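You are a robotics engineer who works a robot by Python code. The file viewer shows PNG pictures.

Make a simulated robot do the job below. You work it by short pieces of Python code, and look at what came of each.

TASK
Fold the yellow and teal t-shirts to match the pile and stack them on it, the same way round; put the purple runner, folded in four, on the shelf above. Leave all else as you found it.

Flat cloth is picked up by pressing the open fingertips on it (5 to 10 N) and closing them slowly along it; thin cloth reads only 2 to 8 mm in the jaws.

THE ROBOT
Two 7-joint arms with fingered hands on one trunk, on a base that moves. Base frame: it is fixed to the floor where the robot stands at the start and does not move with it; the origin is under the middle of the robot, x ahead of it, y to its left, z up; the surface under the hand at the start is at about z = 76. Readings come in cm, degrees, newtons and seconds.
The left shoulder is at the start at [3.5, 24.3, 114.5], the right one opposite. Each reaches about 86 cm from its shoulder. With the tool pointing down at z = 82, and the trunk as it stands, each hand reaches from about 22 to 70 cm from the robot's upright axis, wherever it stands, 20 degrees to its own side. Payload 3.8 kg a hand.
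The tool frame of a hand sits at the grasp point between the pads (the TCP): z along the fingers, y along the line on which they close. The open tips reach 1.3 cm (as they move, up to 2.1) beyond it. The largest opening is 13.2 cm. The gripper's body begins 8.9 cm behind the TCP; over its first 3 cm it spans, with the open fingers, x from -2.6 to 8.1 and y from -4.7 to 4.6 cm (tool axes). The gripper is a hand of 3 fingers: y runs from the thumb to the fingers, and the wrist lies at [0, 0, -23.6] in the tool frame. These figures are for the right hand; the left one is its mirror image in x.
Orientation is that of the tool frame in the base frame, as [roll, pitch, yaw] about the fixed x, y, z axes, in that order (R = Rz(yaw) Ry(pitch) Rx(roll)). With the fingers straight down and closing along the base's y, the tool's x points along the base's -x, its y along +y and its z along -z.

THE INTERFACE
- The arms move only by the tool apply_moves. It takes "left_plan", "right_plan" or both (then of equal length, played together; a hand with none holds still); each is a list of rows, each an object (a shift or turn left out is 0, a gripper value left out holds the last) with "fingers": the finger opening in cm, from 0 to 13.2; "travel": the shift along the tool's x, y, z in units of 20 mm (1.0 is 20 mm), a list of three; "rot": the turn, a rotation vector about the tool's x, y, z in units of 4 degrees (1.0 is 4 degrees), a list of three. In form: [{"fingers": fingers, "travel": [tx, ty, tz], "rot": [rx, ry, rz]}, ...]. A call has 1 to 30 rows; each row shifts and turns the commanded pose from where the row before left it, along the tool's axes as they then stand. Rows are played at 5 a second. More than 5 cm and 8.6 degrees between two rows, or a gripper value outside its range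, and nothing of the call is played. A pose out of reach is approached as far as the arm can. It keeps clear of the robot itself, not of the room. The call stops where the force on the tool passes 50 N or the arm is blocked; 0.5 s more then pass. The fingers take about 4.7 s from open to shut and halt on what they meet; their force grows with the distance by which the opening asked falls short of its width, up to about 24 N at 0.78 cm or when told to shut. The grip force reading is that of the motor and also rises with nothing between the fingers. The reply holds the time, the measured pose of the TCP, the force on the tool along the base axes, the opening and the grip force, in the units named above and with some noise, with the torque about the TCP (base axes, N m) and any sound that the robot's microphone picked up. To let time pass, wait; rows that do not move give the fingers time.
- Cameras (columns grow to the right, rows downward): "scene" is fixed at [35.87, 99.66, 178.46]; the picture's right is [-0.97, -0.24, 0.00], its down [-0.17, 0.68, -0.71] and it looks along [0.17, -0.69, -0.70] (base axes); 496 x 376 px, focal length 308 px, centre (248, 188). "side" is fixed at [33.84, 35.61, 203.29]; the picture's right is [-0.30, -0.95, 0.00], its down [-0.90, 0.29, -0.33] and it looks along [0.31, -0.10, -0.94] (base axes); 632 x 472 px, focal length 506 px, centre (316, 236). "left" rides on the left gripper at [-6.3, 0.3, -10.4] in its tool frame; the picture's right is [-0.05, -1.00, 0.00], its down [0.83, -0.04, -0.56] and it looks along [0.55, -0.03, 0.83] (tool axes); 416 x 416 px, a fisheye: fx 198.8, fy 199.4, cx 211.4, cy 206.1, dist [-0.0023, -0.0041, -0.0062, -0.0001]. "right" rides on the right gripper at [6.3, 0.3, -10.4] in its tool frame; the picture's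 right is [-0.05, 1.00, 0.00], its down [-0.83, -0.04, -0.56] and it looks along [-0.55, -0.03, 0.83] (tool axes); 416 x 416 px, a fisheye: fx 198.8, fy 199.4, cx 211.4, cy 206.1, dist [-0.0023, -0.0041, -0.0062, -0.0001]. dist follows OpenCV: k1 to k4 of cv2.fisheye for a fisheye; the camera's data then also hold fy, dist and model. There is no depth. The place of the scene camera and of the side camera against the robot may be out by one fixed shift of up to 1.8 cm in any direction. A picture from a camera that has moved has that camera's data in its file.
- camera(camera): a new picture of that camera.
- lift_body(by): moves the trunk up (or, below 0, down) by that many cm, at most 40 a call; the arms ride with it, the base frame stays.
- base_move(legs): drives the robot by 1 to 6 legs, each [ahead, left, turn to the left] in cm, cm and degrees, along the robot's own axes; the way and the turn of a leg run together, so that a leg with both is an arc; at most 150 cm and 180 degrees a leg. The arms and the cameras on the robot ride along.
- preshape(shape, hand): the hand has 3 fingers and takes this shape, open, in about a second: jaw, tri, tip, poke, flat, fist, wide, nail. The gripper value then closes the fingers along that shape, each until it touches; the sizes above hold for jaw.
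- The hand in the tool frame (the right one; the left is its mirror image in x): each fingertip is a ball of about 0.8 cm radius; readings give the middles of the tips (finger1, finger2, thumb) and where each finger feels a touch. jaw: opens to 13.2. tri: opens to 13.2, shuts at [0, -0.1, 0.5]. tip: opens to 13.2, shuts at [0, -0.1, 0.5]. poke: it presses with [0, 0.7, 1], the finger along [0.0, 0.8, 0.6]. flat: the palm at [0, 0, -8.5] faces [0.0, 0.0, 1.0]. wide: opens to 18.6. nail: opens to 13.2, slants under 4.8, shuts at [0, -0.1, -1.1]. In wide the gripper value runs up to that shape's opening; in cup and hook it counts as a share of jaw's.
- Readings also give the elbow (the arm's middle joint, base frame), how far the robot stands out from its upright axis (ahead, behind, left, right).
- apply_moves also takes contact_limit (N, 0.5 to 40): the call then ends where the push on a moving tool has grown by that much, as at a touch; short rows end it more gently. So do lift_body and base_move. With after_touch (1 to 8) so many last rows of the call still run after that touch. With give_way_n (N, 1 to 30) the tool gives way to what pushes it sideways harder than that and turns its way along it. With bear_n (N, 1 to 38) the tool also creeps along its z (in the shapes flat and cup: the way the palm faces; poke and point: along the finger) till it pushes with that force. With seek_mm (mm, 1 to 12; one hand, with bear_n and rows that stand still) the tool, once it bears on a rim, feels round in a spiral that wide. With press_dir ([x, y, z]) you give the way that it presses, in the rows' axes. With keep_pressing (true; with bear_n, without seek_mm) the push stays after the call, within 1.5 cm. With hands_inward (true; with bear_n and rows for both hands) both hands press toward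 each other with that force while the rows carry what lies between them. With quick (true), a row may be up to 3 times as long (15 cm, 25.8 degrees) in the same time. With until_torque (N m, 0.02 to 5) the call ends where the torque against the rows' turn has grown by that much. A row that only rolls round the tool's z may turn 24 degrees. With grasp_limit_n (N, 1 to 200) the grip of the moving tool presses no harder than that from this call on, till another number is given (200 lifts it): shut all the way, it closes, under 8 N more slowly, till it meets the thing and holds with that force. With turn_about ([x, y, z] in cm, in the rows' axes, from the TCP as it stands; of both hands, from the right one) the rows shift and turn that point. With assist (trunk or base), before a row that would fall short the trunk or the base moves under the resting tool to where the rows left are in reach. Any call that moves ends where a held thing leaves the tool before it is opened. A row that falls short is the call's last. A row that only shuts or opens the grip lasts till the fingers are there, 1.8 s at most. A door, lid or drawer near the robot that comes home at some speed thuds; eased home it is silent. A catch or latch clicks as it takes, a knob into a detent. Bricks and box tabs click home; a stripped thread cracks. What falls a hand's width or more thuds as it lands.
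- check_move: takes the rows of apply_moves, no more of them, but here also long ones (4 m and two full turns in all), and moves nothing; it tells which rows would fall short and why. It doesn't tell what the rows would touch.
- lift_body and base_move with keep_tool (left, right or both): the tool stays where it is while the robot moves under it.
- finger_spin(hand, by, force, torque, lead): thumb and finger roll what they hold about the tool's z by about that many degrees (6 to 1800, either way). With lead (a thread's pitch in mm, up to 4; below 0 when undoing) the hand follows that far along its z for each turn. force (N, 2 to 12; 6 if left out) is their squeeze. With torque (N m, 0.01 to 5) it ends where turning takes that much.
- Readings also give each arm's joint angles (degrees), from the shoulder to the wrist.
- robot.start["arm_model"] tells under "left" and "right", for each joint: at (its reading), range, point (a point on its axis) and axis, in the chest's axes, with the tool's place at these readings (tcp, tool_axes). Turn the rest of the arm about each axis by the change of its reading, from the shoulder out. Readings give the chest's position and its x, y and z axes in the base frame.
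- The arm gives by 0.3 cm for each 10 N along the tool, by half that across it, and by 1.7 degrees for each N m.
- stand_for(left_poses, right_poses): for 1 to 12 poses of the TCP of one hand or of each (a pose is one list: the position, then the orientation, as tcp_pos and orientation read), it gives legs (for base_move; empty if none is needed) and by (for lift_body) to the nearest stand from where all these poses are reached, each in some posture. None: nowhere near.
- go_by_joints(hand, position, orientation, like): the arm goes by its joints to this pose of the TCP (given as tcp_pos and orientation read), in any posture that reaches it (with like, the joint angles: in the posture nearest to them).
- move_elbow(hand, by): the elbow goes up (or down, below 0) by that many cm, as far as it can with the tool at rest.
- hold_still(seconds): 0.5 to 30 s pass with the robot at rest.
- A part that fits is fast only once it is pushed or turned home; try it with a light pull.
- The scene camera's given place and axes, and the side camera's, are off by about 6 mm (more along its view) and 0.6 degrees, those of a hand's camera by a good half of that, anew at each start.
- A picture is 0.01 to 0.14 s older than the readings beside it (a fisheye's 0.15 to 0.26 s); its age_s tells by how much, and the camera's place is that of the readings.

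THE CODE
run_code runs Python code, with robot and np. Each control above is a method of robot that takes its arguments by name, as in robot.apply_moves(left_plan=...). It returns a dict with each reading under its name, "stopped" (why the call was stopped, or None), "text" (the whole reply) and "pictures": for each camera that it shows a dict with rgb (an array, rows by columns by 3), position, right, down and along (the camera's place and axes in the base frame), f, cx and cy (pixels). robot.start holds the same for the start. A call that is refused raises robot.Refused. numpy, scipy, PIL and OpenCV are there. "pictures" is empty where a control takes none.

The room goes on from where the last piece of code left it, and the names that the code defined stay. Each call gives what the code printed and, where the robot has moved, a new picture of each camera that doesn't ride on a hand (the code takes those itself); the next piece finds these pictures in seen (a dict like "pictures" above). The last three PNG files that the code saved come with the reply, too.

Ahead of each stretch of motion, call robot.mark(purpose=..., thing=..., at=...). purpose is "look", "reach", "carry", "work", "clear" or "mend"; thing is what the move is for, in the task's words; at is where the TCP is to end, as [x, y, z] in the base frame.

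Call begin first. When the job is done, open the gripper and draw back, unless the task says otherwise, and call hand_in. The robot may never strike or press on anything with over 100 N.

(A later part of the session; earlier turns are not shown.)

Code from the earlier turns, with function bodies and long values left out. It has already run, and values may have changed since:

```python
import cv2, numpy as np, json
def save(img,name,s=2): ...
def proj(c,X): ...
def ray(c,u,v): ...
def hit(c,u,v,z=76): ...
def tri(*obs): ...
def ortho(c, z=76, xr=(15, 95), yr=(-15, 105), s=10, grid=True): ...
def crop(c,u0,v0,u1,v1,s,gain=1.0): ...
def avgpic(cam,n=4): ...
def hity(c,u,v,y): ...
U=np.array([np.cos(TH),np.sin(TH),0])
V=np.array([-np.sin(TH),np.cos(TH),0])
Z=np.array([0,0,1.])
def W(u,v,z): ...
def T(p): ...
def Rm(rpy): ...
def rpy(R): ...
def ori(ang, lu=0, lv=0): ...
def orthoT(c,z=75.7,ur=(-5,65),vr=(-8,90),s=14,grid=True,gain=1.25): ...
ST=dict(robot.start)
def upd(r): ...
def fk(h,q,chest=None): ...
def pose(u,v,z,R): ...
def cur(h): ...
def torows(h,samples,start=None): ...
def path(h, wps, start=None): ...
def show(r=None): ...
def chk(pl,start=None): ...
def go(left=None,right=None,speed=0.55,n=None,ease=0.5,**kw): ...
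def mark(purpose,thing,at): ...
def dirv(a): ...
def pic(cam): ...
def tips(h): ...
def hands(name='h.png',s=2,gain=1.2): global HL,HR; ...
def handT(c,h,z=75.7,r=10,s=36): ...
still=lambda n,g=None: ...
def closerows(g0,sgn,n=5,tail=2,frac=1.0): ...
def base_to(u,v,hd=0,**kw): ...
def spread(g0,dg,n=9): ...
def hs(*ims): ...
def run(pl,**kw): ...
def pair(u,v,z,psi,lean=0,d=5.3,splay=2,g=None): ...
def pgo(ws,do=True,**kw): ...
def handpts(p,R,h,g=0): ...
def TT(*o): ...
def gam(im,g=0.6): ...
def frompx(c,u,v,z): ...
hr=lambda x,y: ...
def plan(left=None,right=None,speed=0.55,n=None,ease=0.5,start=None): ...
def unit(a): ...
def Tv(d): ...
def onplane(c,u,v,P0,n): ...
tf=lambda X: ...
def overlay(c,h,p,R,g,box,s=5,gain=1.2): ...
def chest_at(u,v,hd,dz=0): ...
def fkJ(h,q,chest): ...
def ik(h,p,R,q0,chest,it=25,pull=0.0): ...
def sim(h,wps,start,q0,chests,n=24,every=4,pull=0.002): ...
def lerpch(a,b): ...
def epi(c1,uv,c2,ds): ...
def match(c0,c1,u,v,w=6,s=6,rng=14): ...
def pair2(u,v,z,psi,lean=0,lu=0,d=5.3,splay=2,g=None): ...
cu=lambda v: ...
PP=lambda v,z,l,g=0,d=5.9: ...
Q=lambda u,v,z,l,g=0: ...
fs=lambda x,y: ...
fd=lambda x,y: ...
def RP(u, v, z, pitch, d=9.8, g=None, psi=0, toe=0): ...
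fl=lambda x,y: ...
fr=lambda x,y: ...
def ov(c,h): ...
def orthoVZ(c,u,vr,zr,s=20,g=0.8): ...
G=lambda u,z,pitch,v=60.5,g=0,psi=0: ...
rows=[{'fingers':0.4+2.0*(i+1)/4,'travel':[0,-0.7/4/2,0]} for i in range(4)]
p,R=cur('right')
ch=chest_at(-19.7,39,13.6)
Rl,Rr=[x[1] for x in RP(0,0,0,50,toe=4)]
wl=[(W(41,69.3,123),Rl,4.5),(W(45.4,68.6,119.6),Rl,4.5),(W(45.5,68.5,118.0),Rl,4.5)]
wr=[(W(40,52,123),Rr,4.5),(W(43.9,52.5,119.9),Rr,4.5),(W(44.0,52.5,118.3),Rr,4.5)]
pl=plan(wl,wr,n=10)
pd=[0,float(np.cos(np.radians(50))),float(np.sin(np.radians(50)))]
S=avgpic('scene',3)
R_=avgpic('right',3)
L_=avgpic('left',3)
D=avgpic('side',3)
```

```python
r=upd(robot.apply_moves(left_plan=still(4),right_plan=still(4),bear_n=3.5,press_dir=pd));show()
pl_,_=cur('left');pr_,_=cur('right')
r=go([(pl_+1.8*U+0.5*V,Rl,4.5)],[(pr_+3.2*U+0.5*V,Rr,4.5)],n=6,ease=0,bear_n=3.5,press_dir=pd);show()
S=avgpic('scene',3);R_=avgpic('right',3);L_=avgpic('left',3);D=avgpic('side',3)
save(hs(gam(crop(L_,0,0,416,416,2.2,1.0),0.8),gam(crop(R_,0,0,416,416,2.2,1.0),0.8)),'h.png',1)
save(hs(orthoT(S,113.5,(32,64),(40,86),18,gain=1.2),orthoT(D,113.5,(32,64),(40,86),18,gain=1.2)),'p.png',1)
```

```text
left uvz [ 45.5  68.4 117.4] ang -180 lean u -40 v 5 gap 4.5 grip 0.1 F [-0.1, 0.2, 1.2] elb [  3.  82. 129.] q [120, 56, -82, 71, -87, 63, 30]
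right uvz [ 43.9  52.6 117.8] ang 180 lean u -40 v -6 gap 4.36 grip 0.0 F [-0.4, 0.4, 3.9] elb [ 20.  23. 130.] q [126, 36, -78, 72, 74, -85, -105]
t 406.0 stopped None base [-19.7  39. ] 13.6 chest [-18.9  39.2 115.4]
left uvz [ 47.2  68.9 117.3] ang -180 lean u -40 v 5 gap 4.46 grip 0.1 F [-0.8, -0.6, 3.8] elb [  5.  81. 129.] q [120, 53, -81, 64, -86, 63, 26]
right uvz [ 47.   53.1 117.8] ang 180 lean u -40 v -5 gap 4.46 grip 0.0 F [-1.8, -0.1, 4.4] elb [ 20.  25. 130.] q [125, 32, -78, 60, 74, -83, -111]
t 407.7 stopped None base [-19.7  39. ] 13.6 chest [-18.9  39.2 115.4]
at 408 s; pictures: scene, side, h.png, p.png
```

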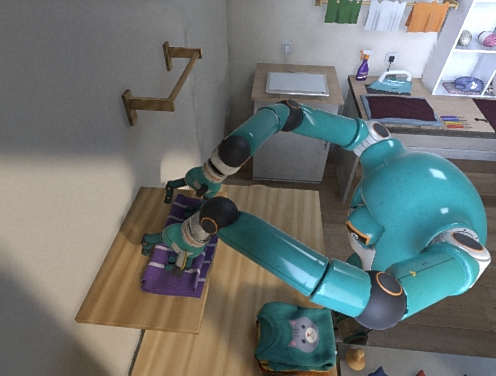

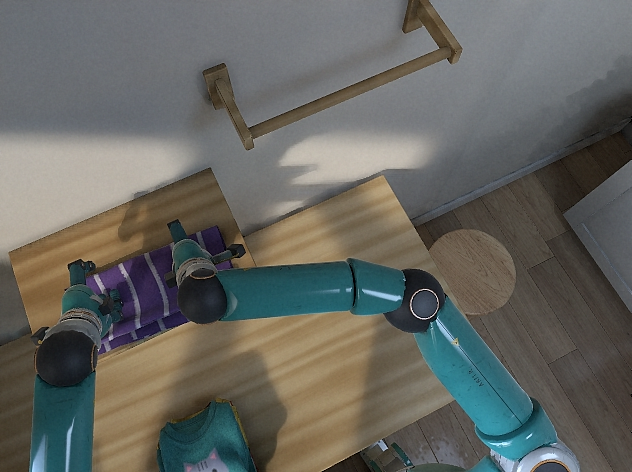

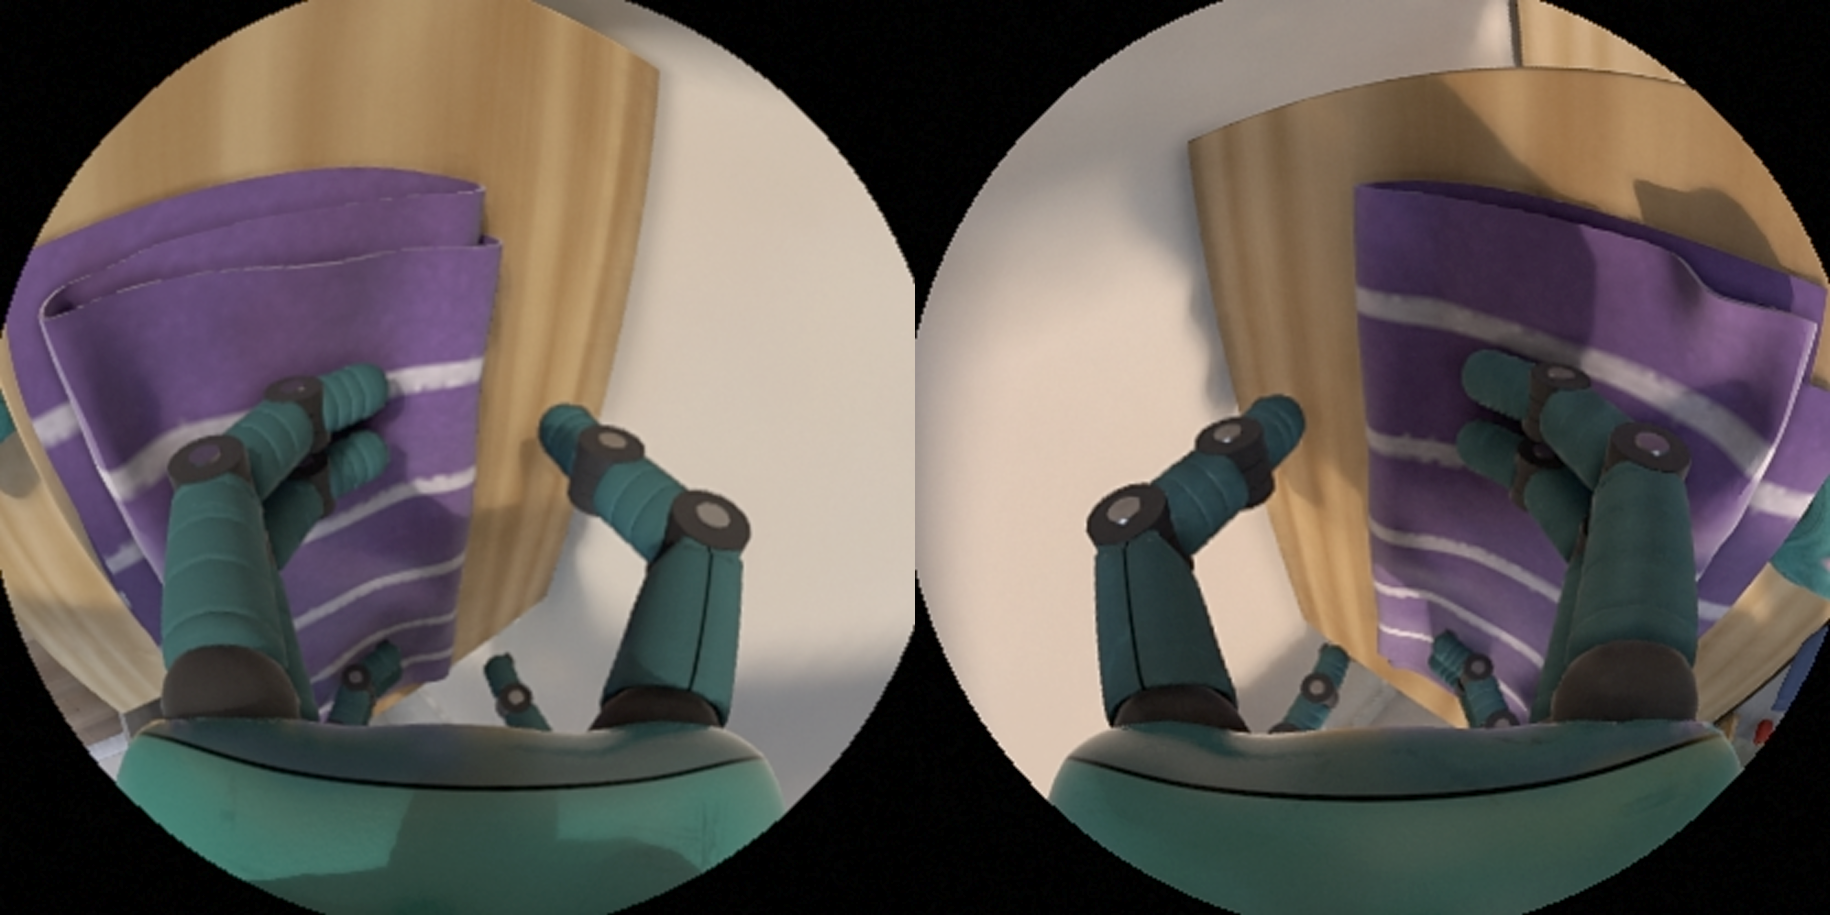

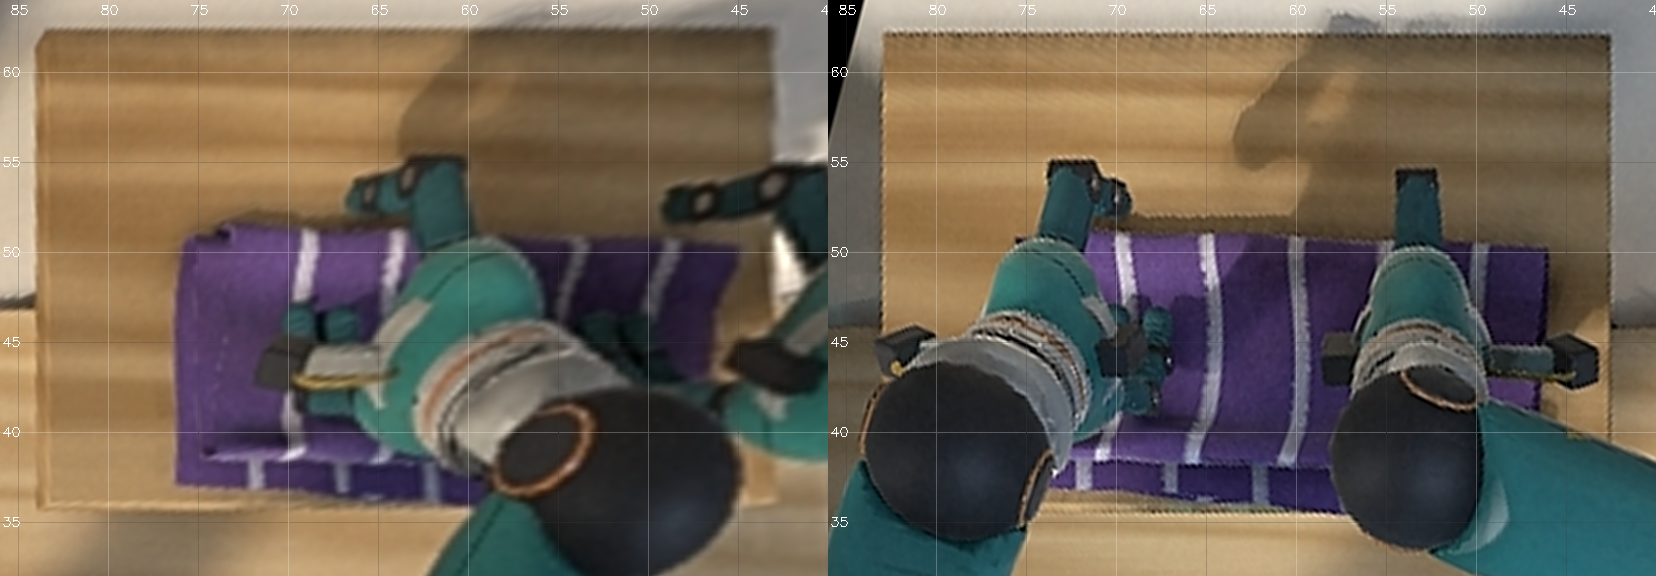

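```python
pl_,_=cur('left');pr_,_=cur('right')
pl=plan([(pl_+3.9*U+1.0*V,Rl,4.5)],[(pr_+5.0*U+1.0*V,Rr,4.5)],n=9,ease=0);chk(pl)
r=run(pl,bear_n=3.5,press_dir=pd);show()
pl_,_=cur('left');pr_,_=cur('right')
mark('clear','purple runner',W(26,71,127))
wl=[(pl_+2.5*Z,Rl,4.5),(pl_+6*Z-2*U,Rl,5),(W(38,70.5,127),Rl,7),(W(26,71,127),Rl,9)]
wr=[(pr_+2.5*Z,Rr,4.5),(pr_+6*Z-2*U,Rr,5),(W(39,50,127),Rr,7),(W(27,42,127),Rr,9)]
pl=plan(wl,wr,n=18);chk(pl);r=run(pl);show()
S=avgpic('scene',4);R_=avgpic('right',3);L_=avgpic('left',3);D=avgpic('side',3)
save(hs(gam(crop(L_,0,0,416,416,2.2,1.0),0.8),gam(crop(R_,0,0,416,416,2.2,1.0),0.8)),'h.png',1)
save(hs(orthoT(S,114,(32,64),(40,86),18,gain=1.2),orthoT(D,114,(32,64),(40,86),18,gain=1.2)),'p.png',1)
save(hs(gam(crop(S,60,170,380,376,4,1.0),0.8)),'s.png',1)
```

```text
every row is in reach
left fingertips at the last pose, as now bent (base frame): [[66.9, 68.1, 114.8], [67.0, 65.7, 114.8], [71.6, 67.6, 118.8]]
right fingertips at the last pose, as now bent (base frame): [[70.4, 50.4, 115.3], [69.9, 52.7, 115.5], [74.7, 52.2, 119.4]]
left uvz [ 51.1  69.9 117.5] ang 180 lean u -40 v 5 gap 4.43 grip 0.1 F [-1.1, -0.5, 4.1] elb [  8.  76. 128.] q [120, 43, -80, 44, -83, 65, 14]
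right uvz [ 52.1  54.1 117.8] ang 180 lean u -40 v -5 gap 4.43 grip 0.1 F [-0.7, -0.4, 2.1] elb [ 19.  30. 128.] q [125, 22, -77, 36, 74, -77, -126]
t 410.1 stopped None base [-19.7  39. ] 13.6 chest [-18.9  39.2 115.4]
every row is in reach
left fingertips at the last pose, as now bent (base frame): [[41.7, 65.6, 124.3], [42.0, 63.2, 124.5], [46.5, 65.1, 128.5]]
right fingertips at the last pose, as now bent (base frame): [[47.3, 34.6, 124.4], [46.9, 37.0, 124.5], [51.7, 36.5, 128.5]]
left uvz [ 26.1  71.  126.7] ang 180 lean u -40 v 5 gap 8.89 grip 0.0 F [0.1, 0.3, 1.0] elb [-10.  90. 132.] q [131, 84, -74, 105, -79, 78, 40]
right uvz [ 27.1  42.  126.8] ang 180 lean u -40 v -6 gap 8.75 grip 0.1 F [-0.4, 0.2, 0.0] elb [ 16.  11. 137.] q [138, 57, -70, 108, 91, -101, -88]
t 414.2 stopped None base [-19.7  39. ] 13.6 chest [-18.8  39.2 115.4]
at 414 s; pictures: scene, side, h.png, p.png, s.png
```

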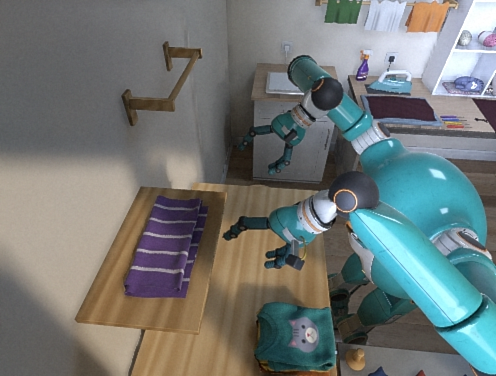

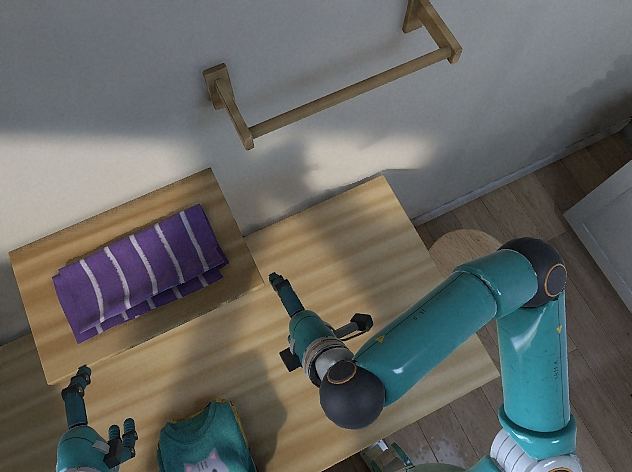

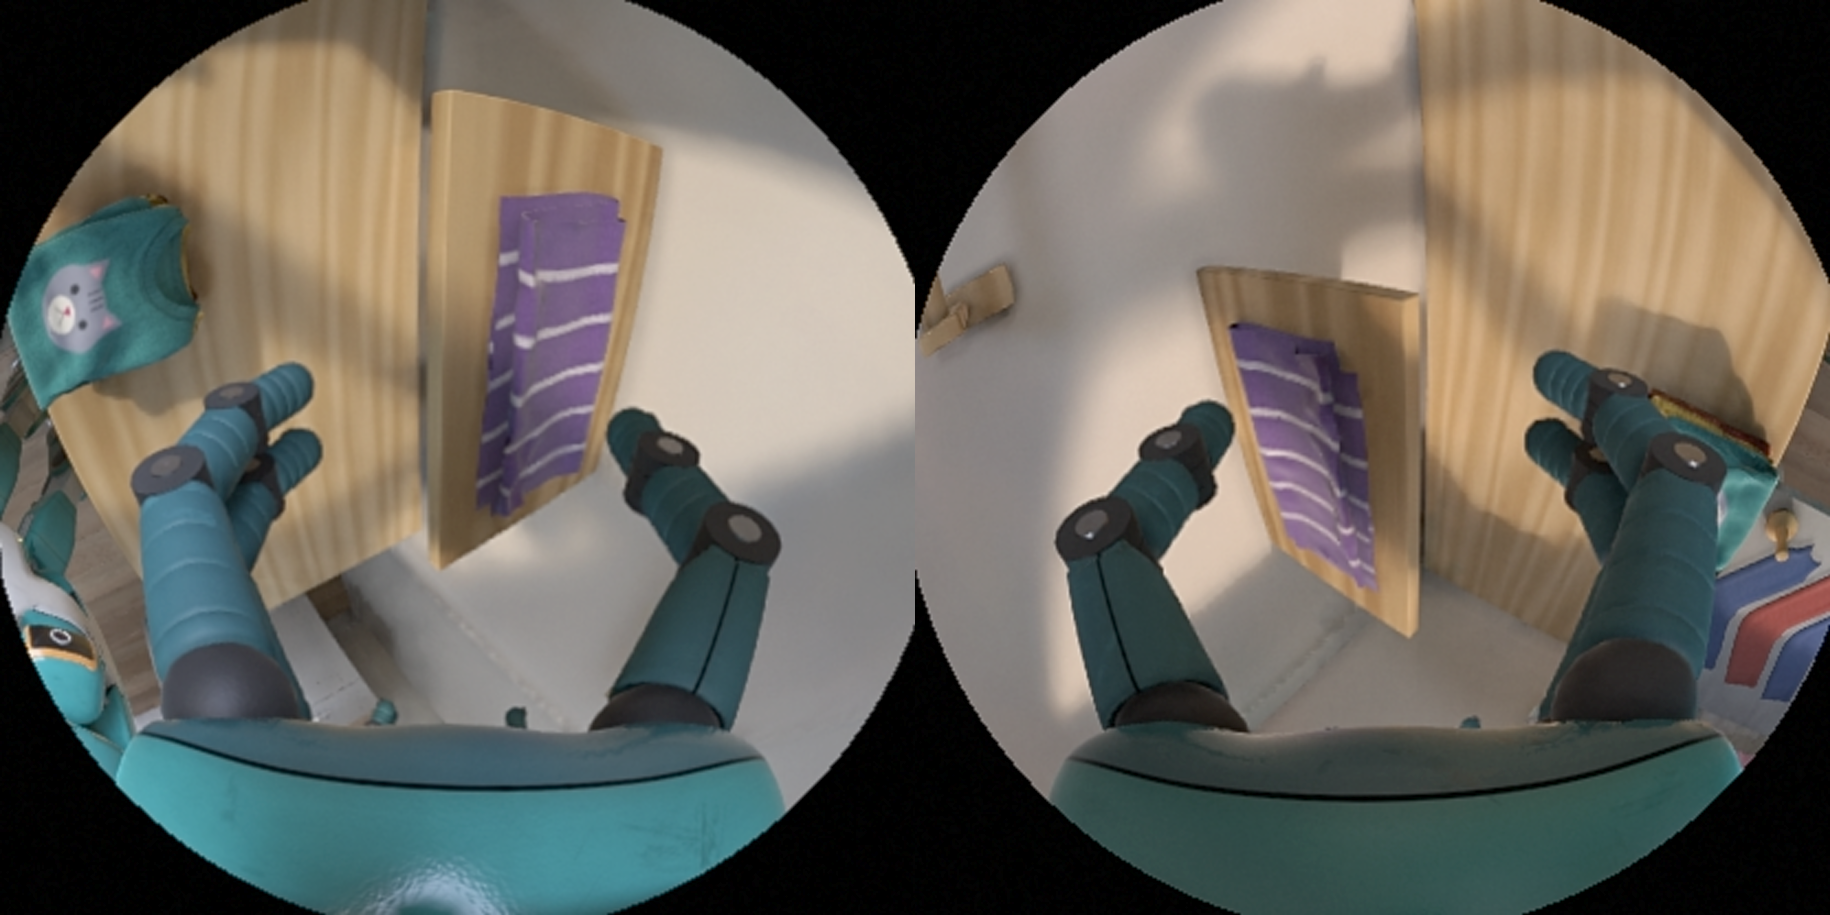

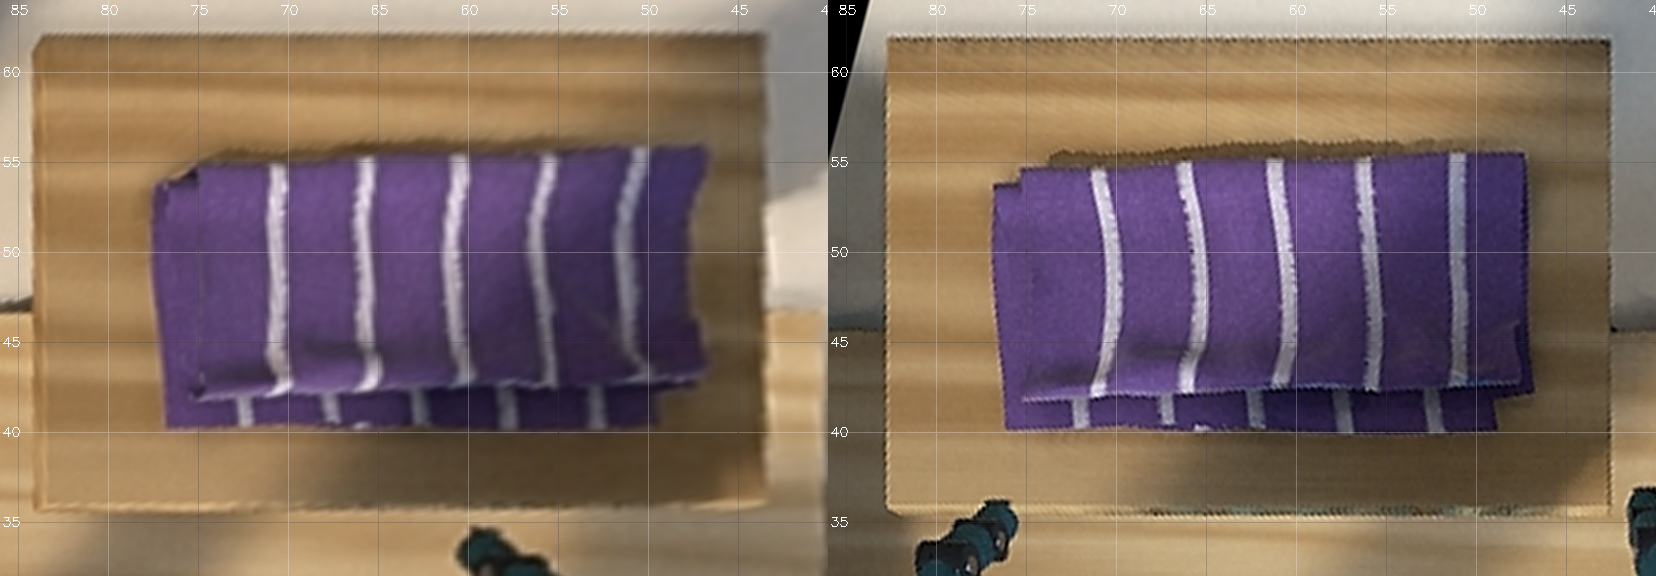

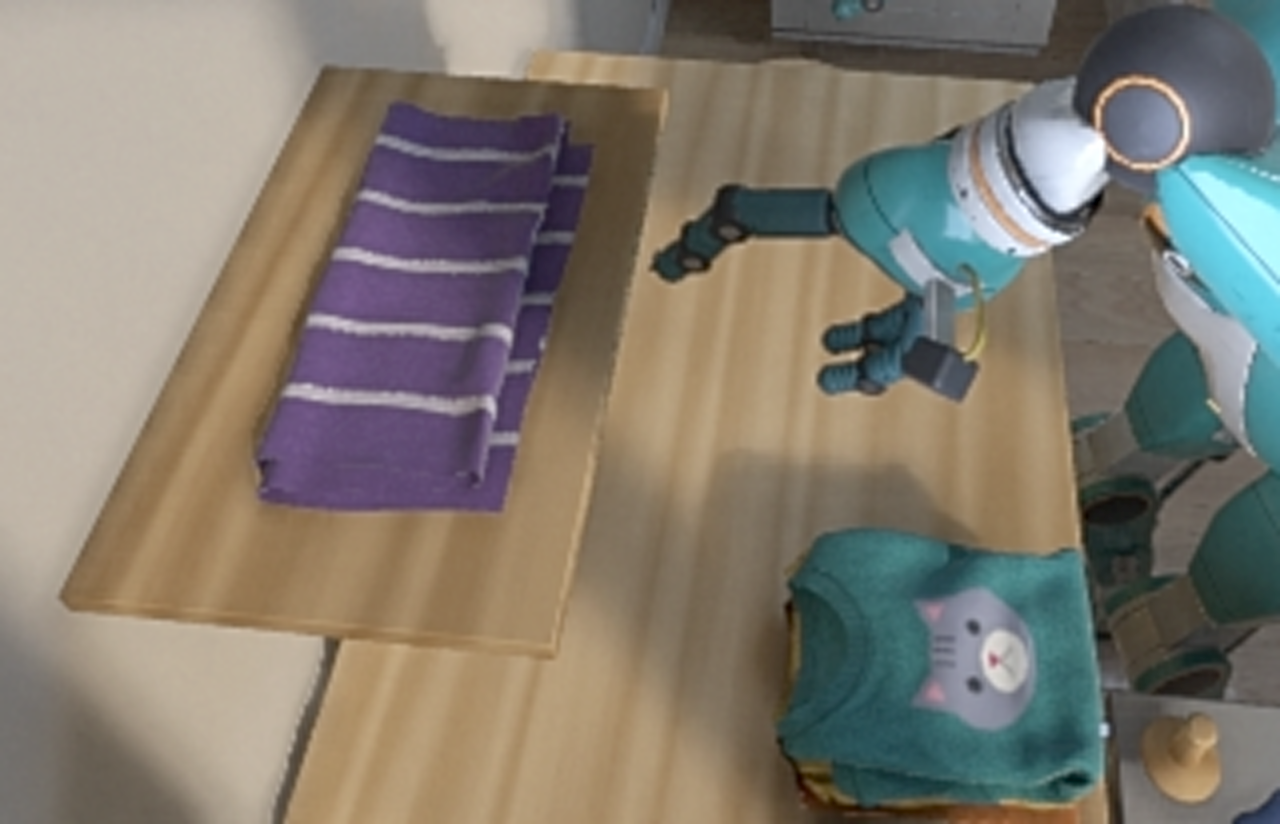

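```python
s0=robot.start['pictures']['scene']['rgb'];d0=robot.start['pictures']['side']['rgb']
S=avgpic('scene',3);D=avgpic('side',3)
save(hs(s0,S['rgb']),'s.png',1.8);save(hs(d0,D['rgb']),'d.png',1.4)
```

```text
at 414 s; pictures: s.png, d.png
```

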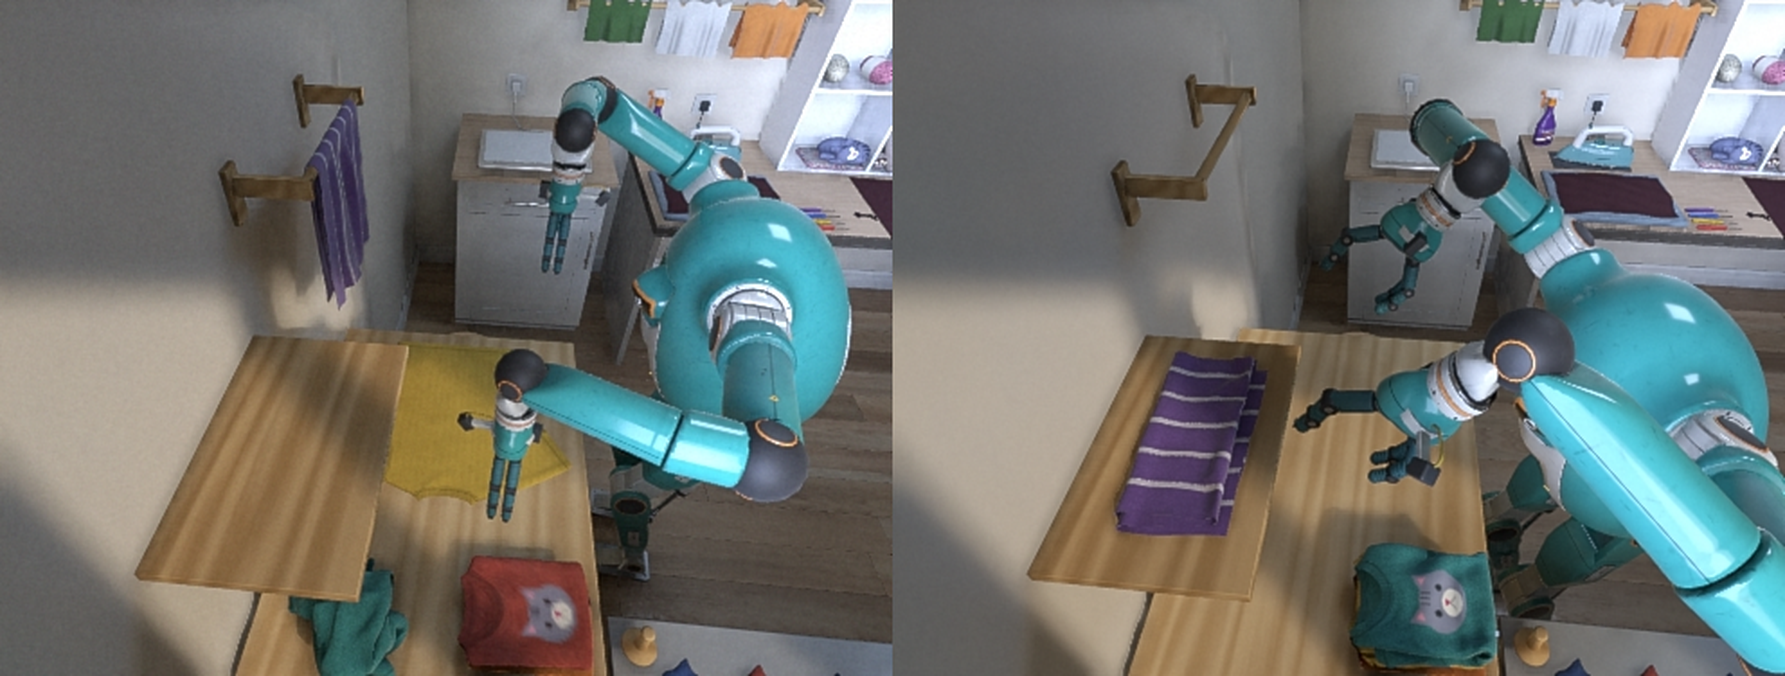

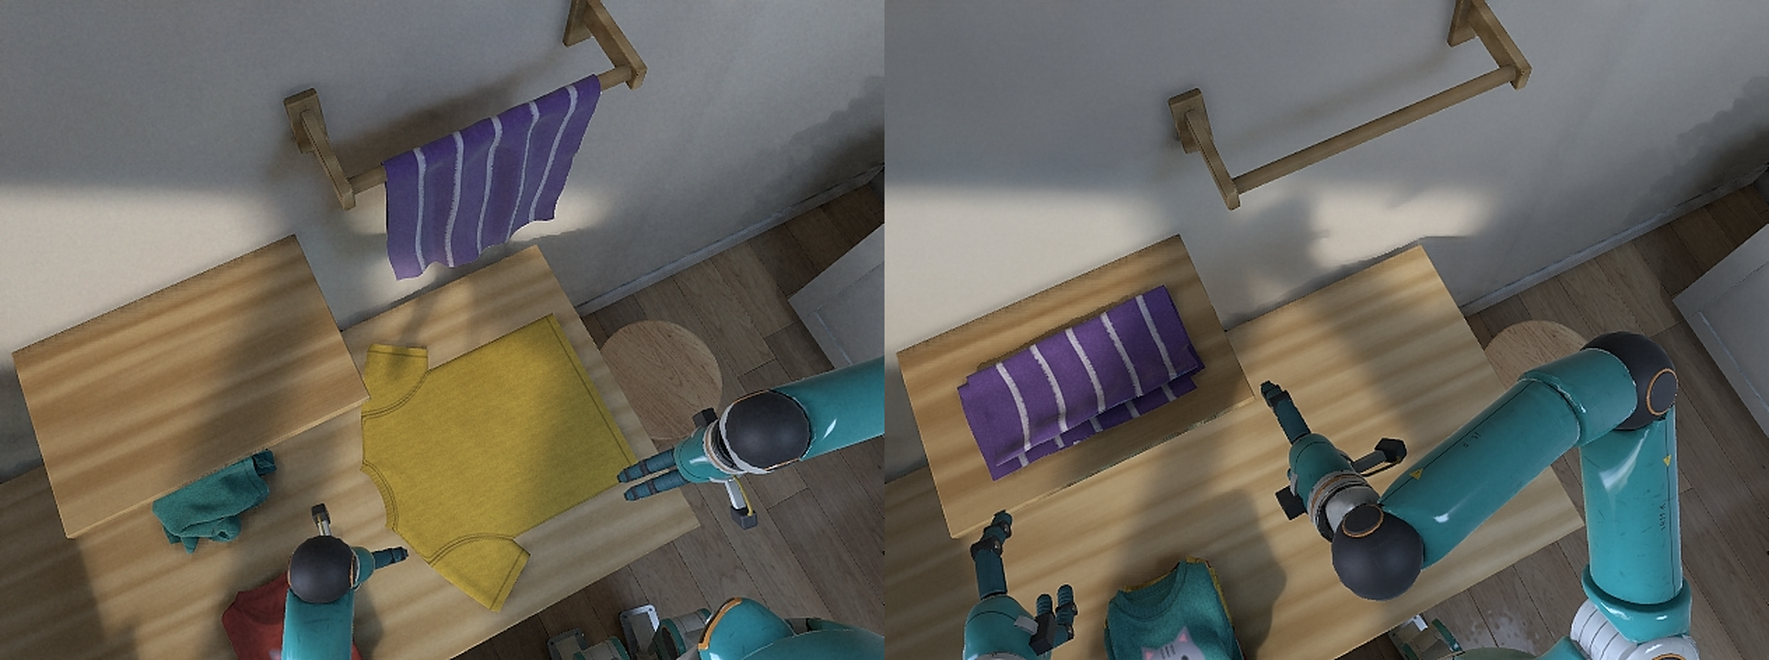

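Request:
hand_in()

```text
Handed in.
```

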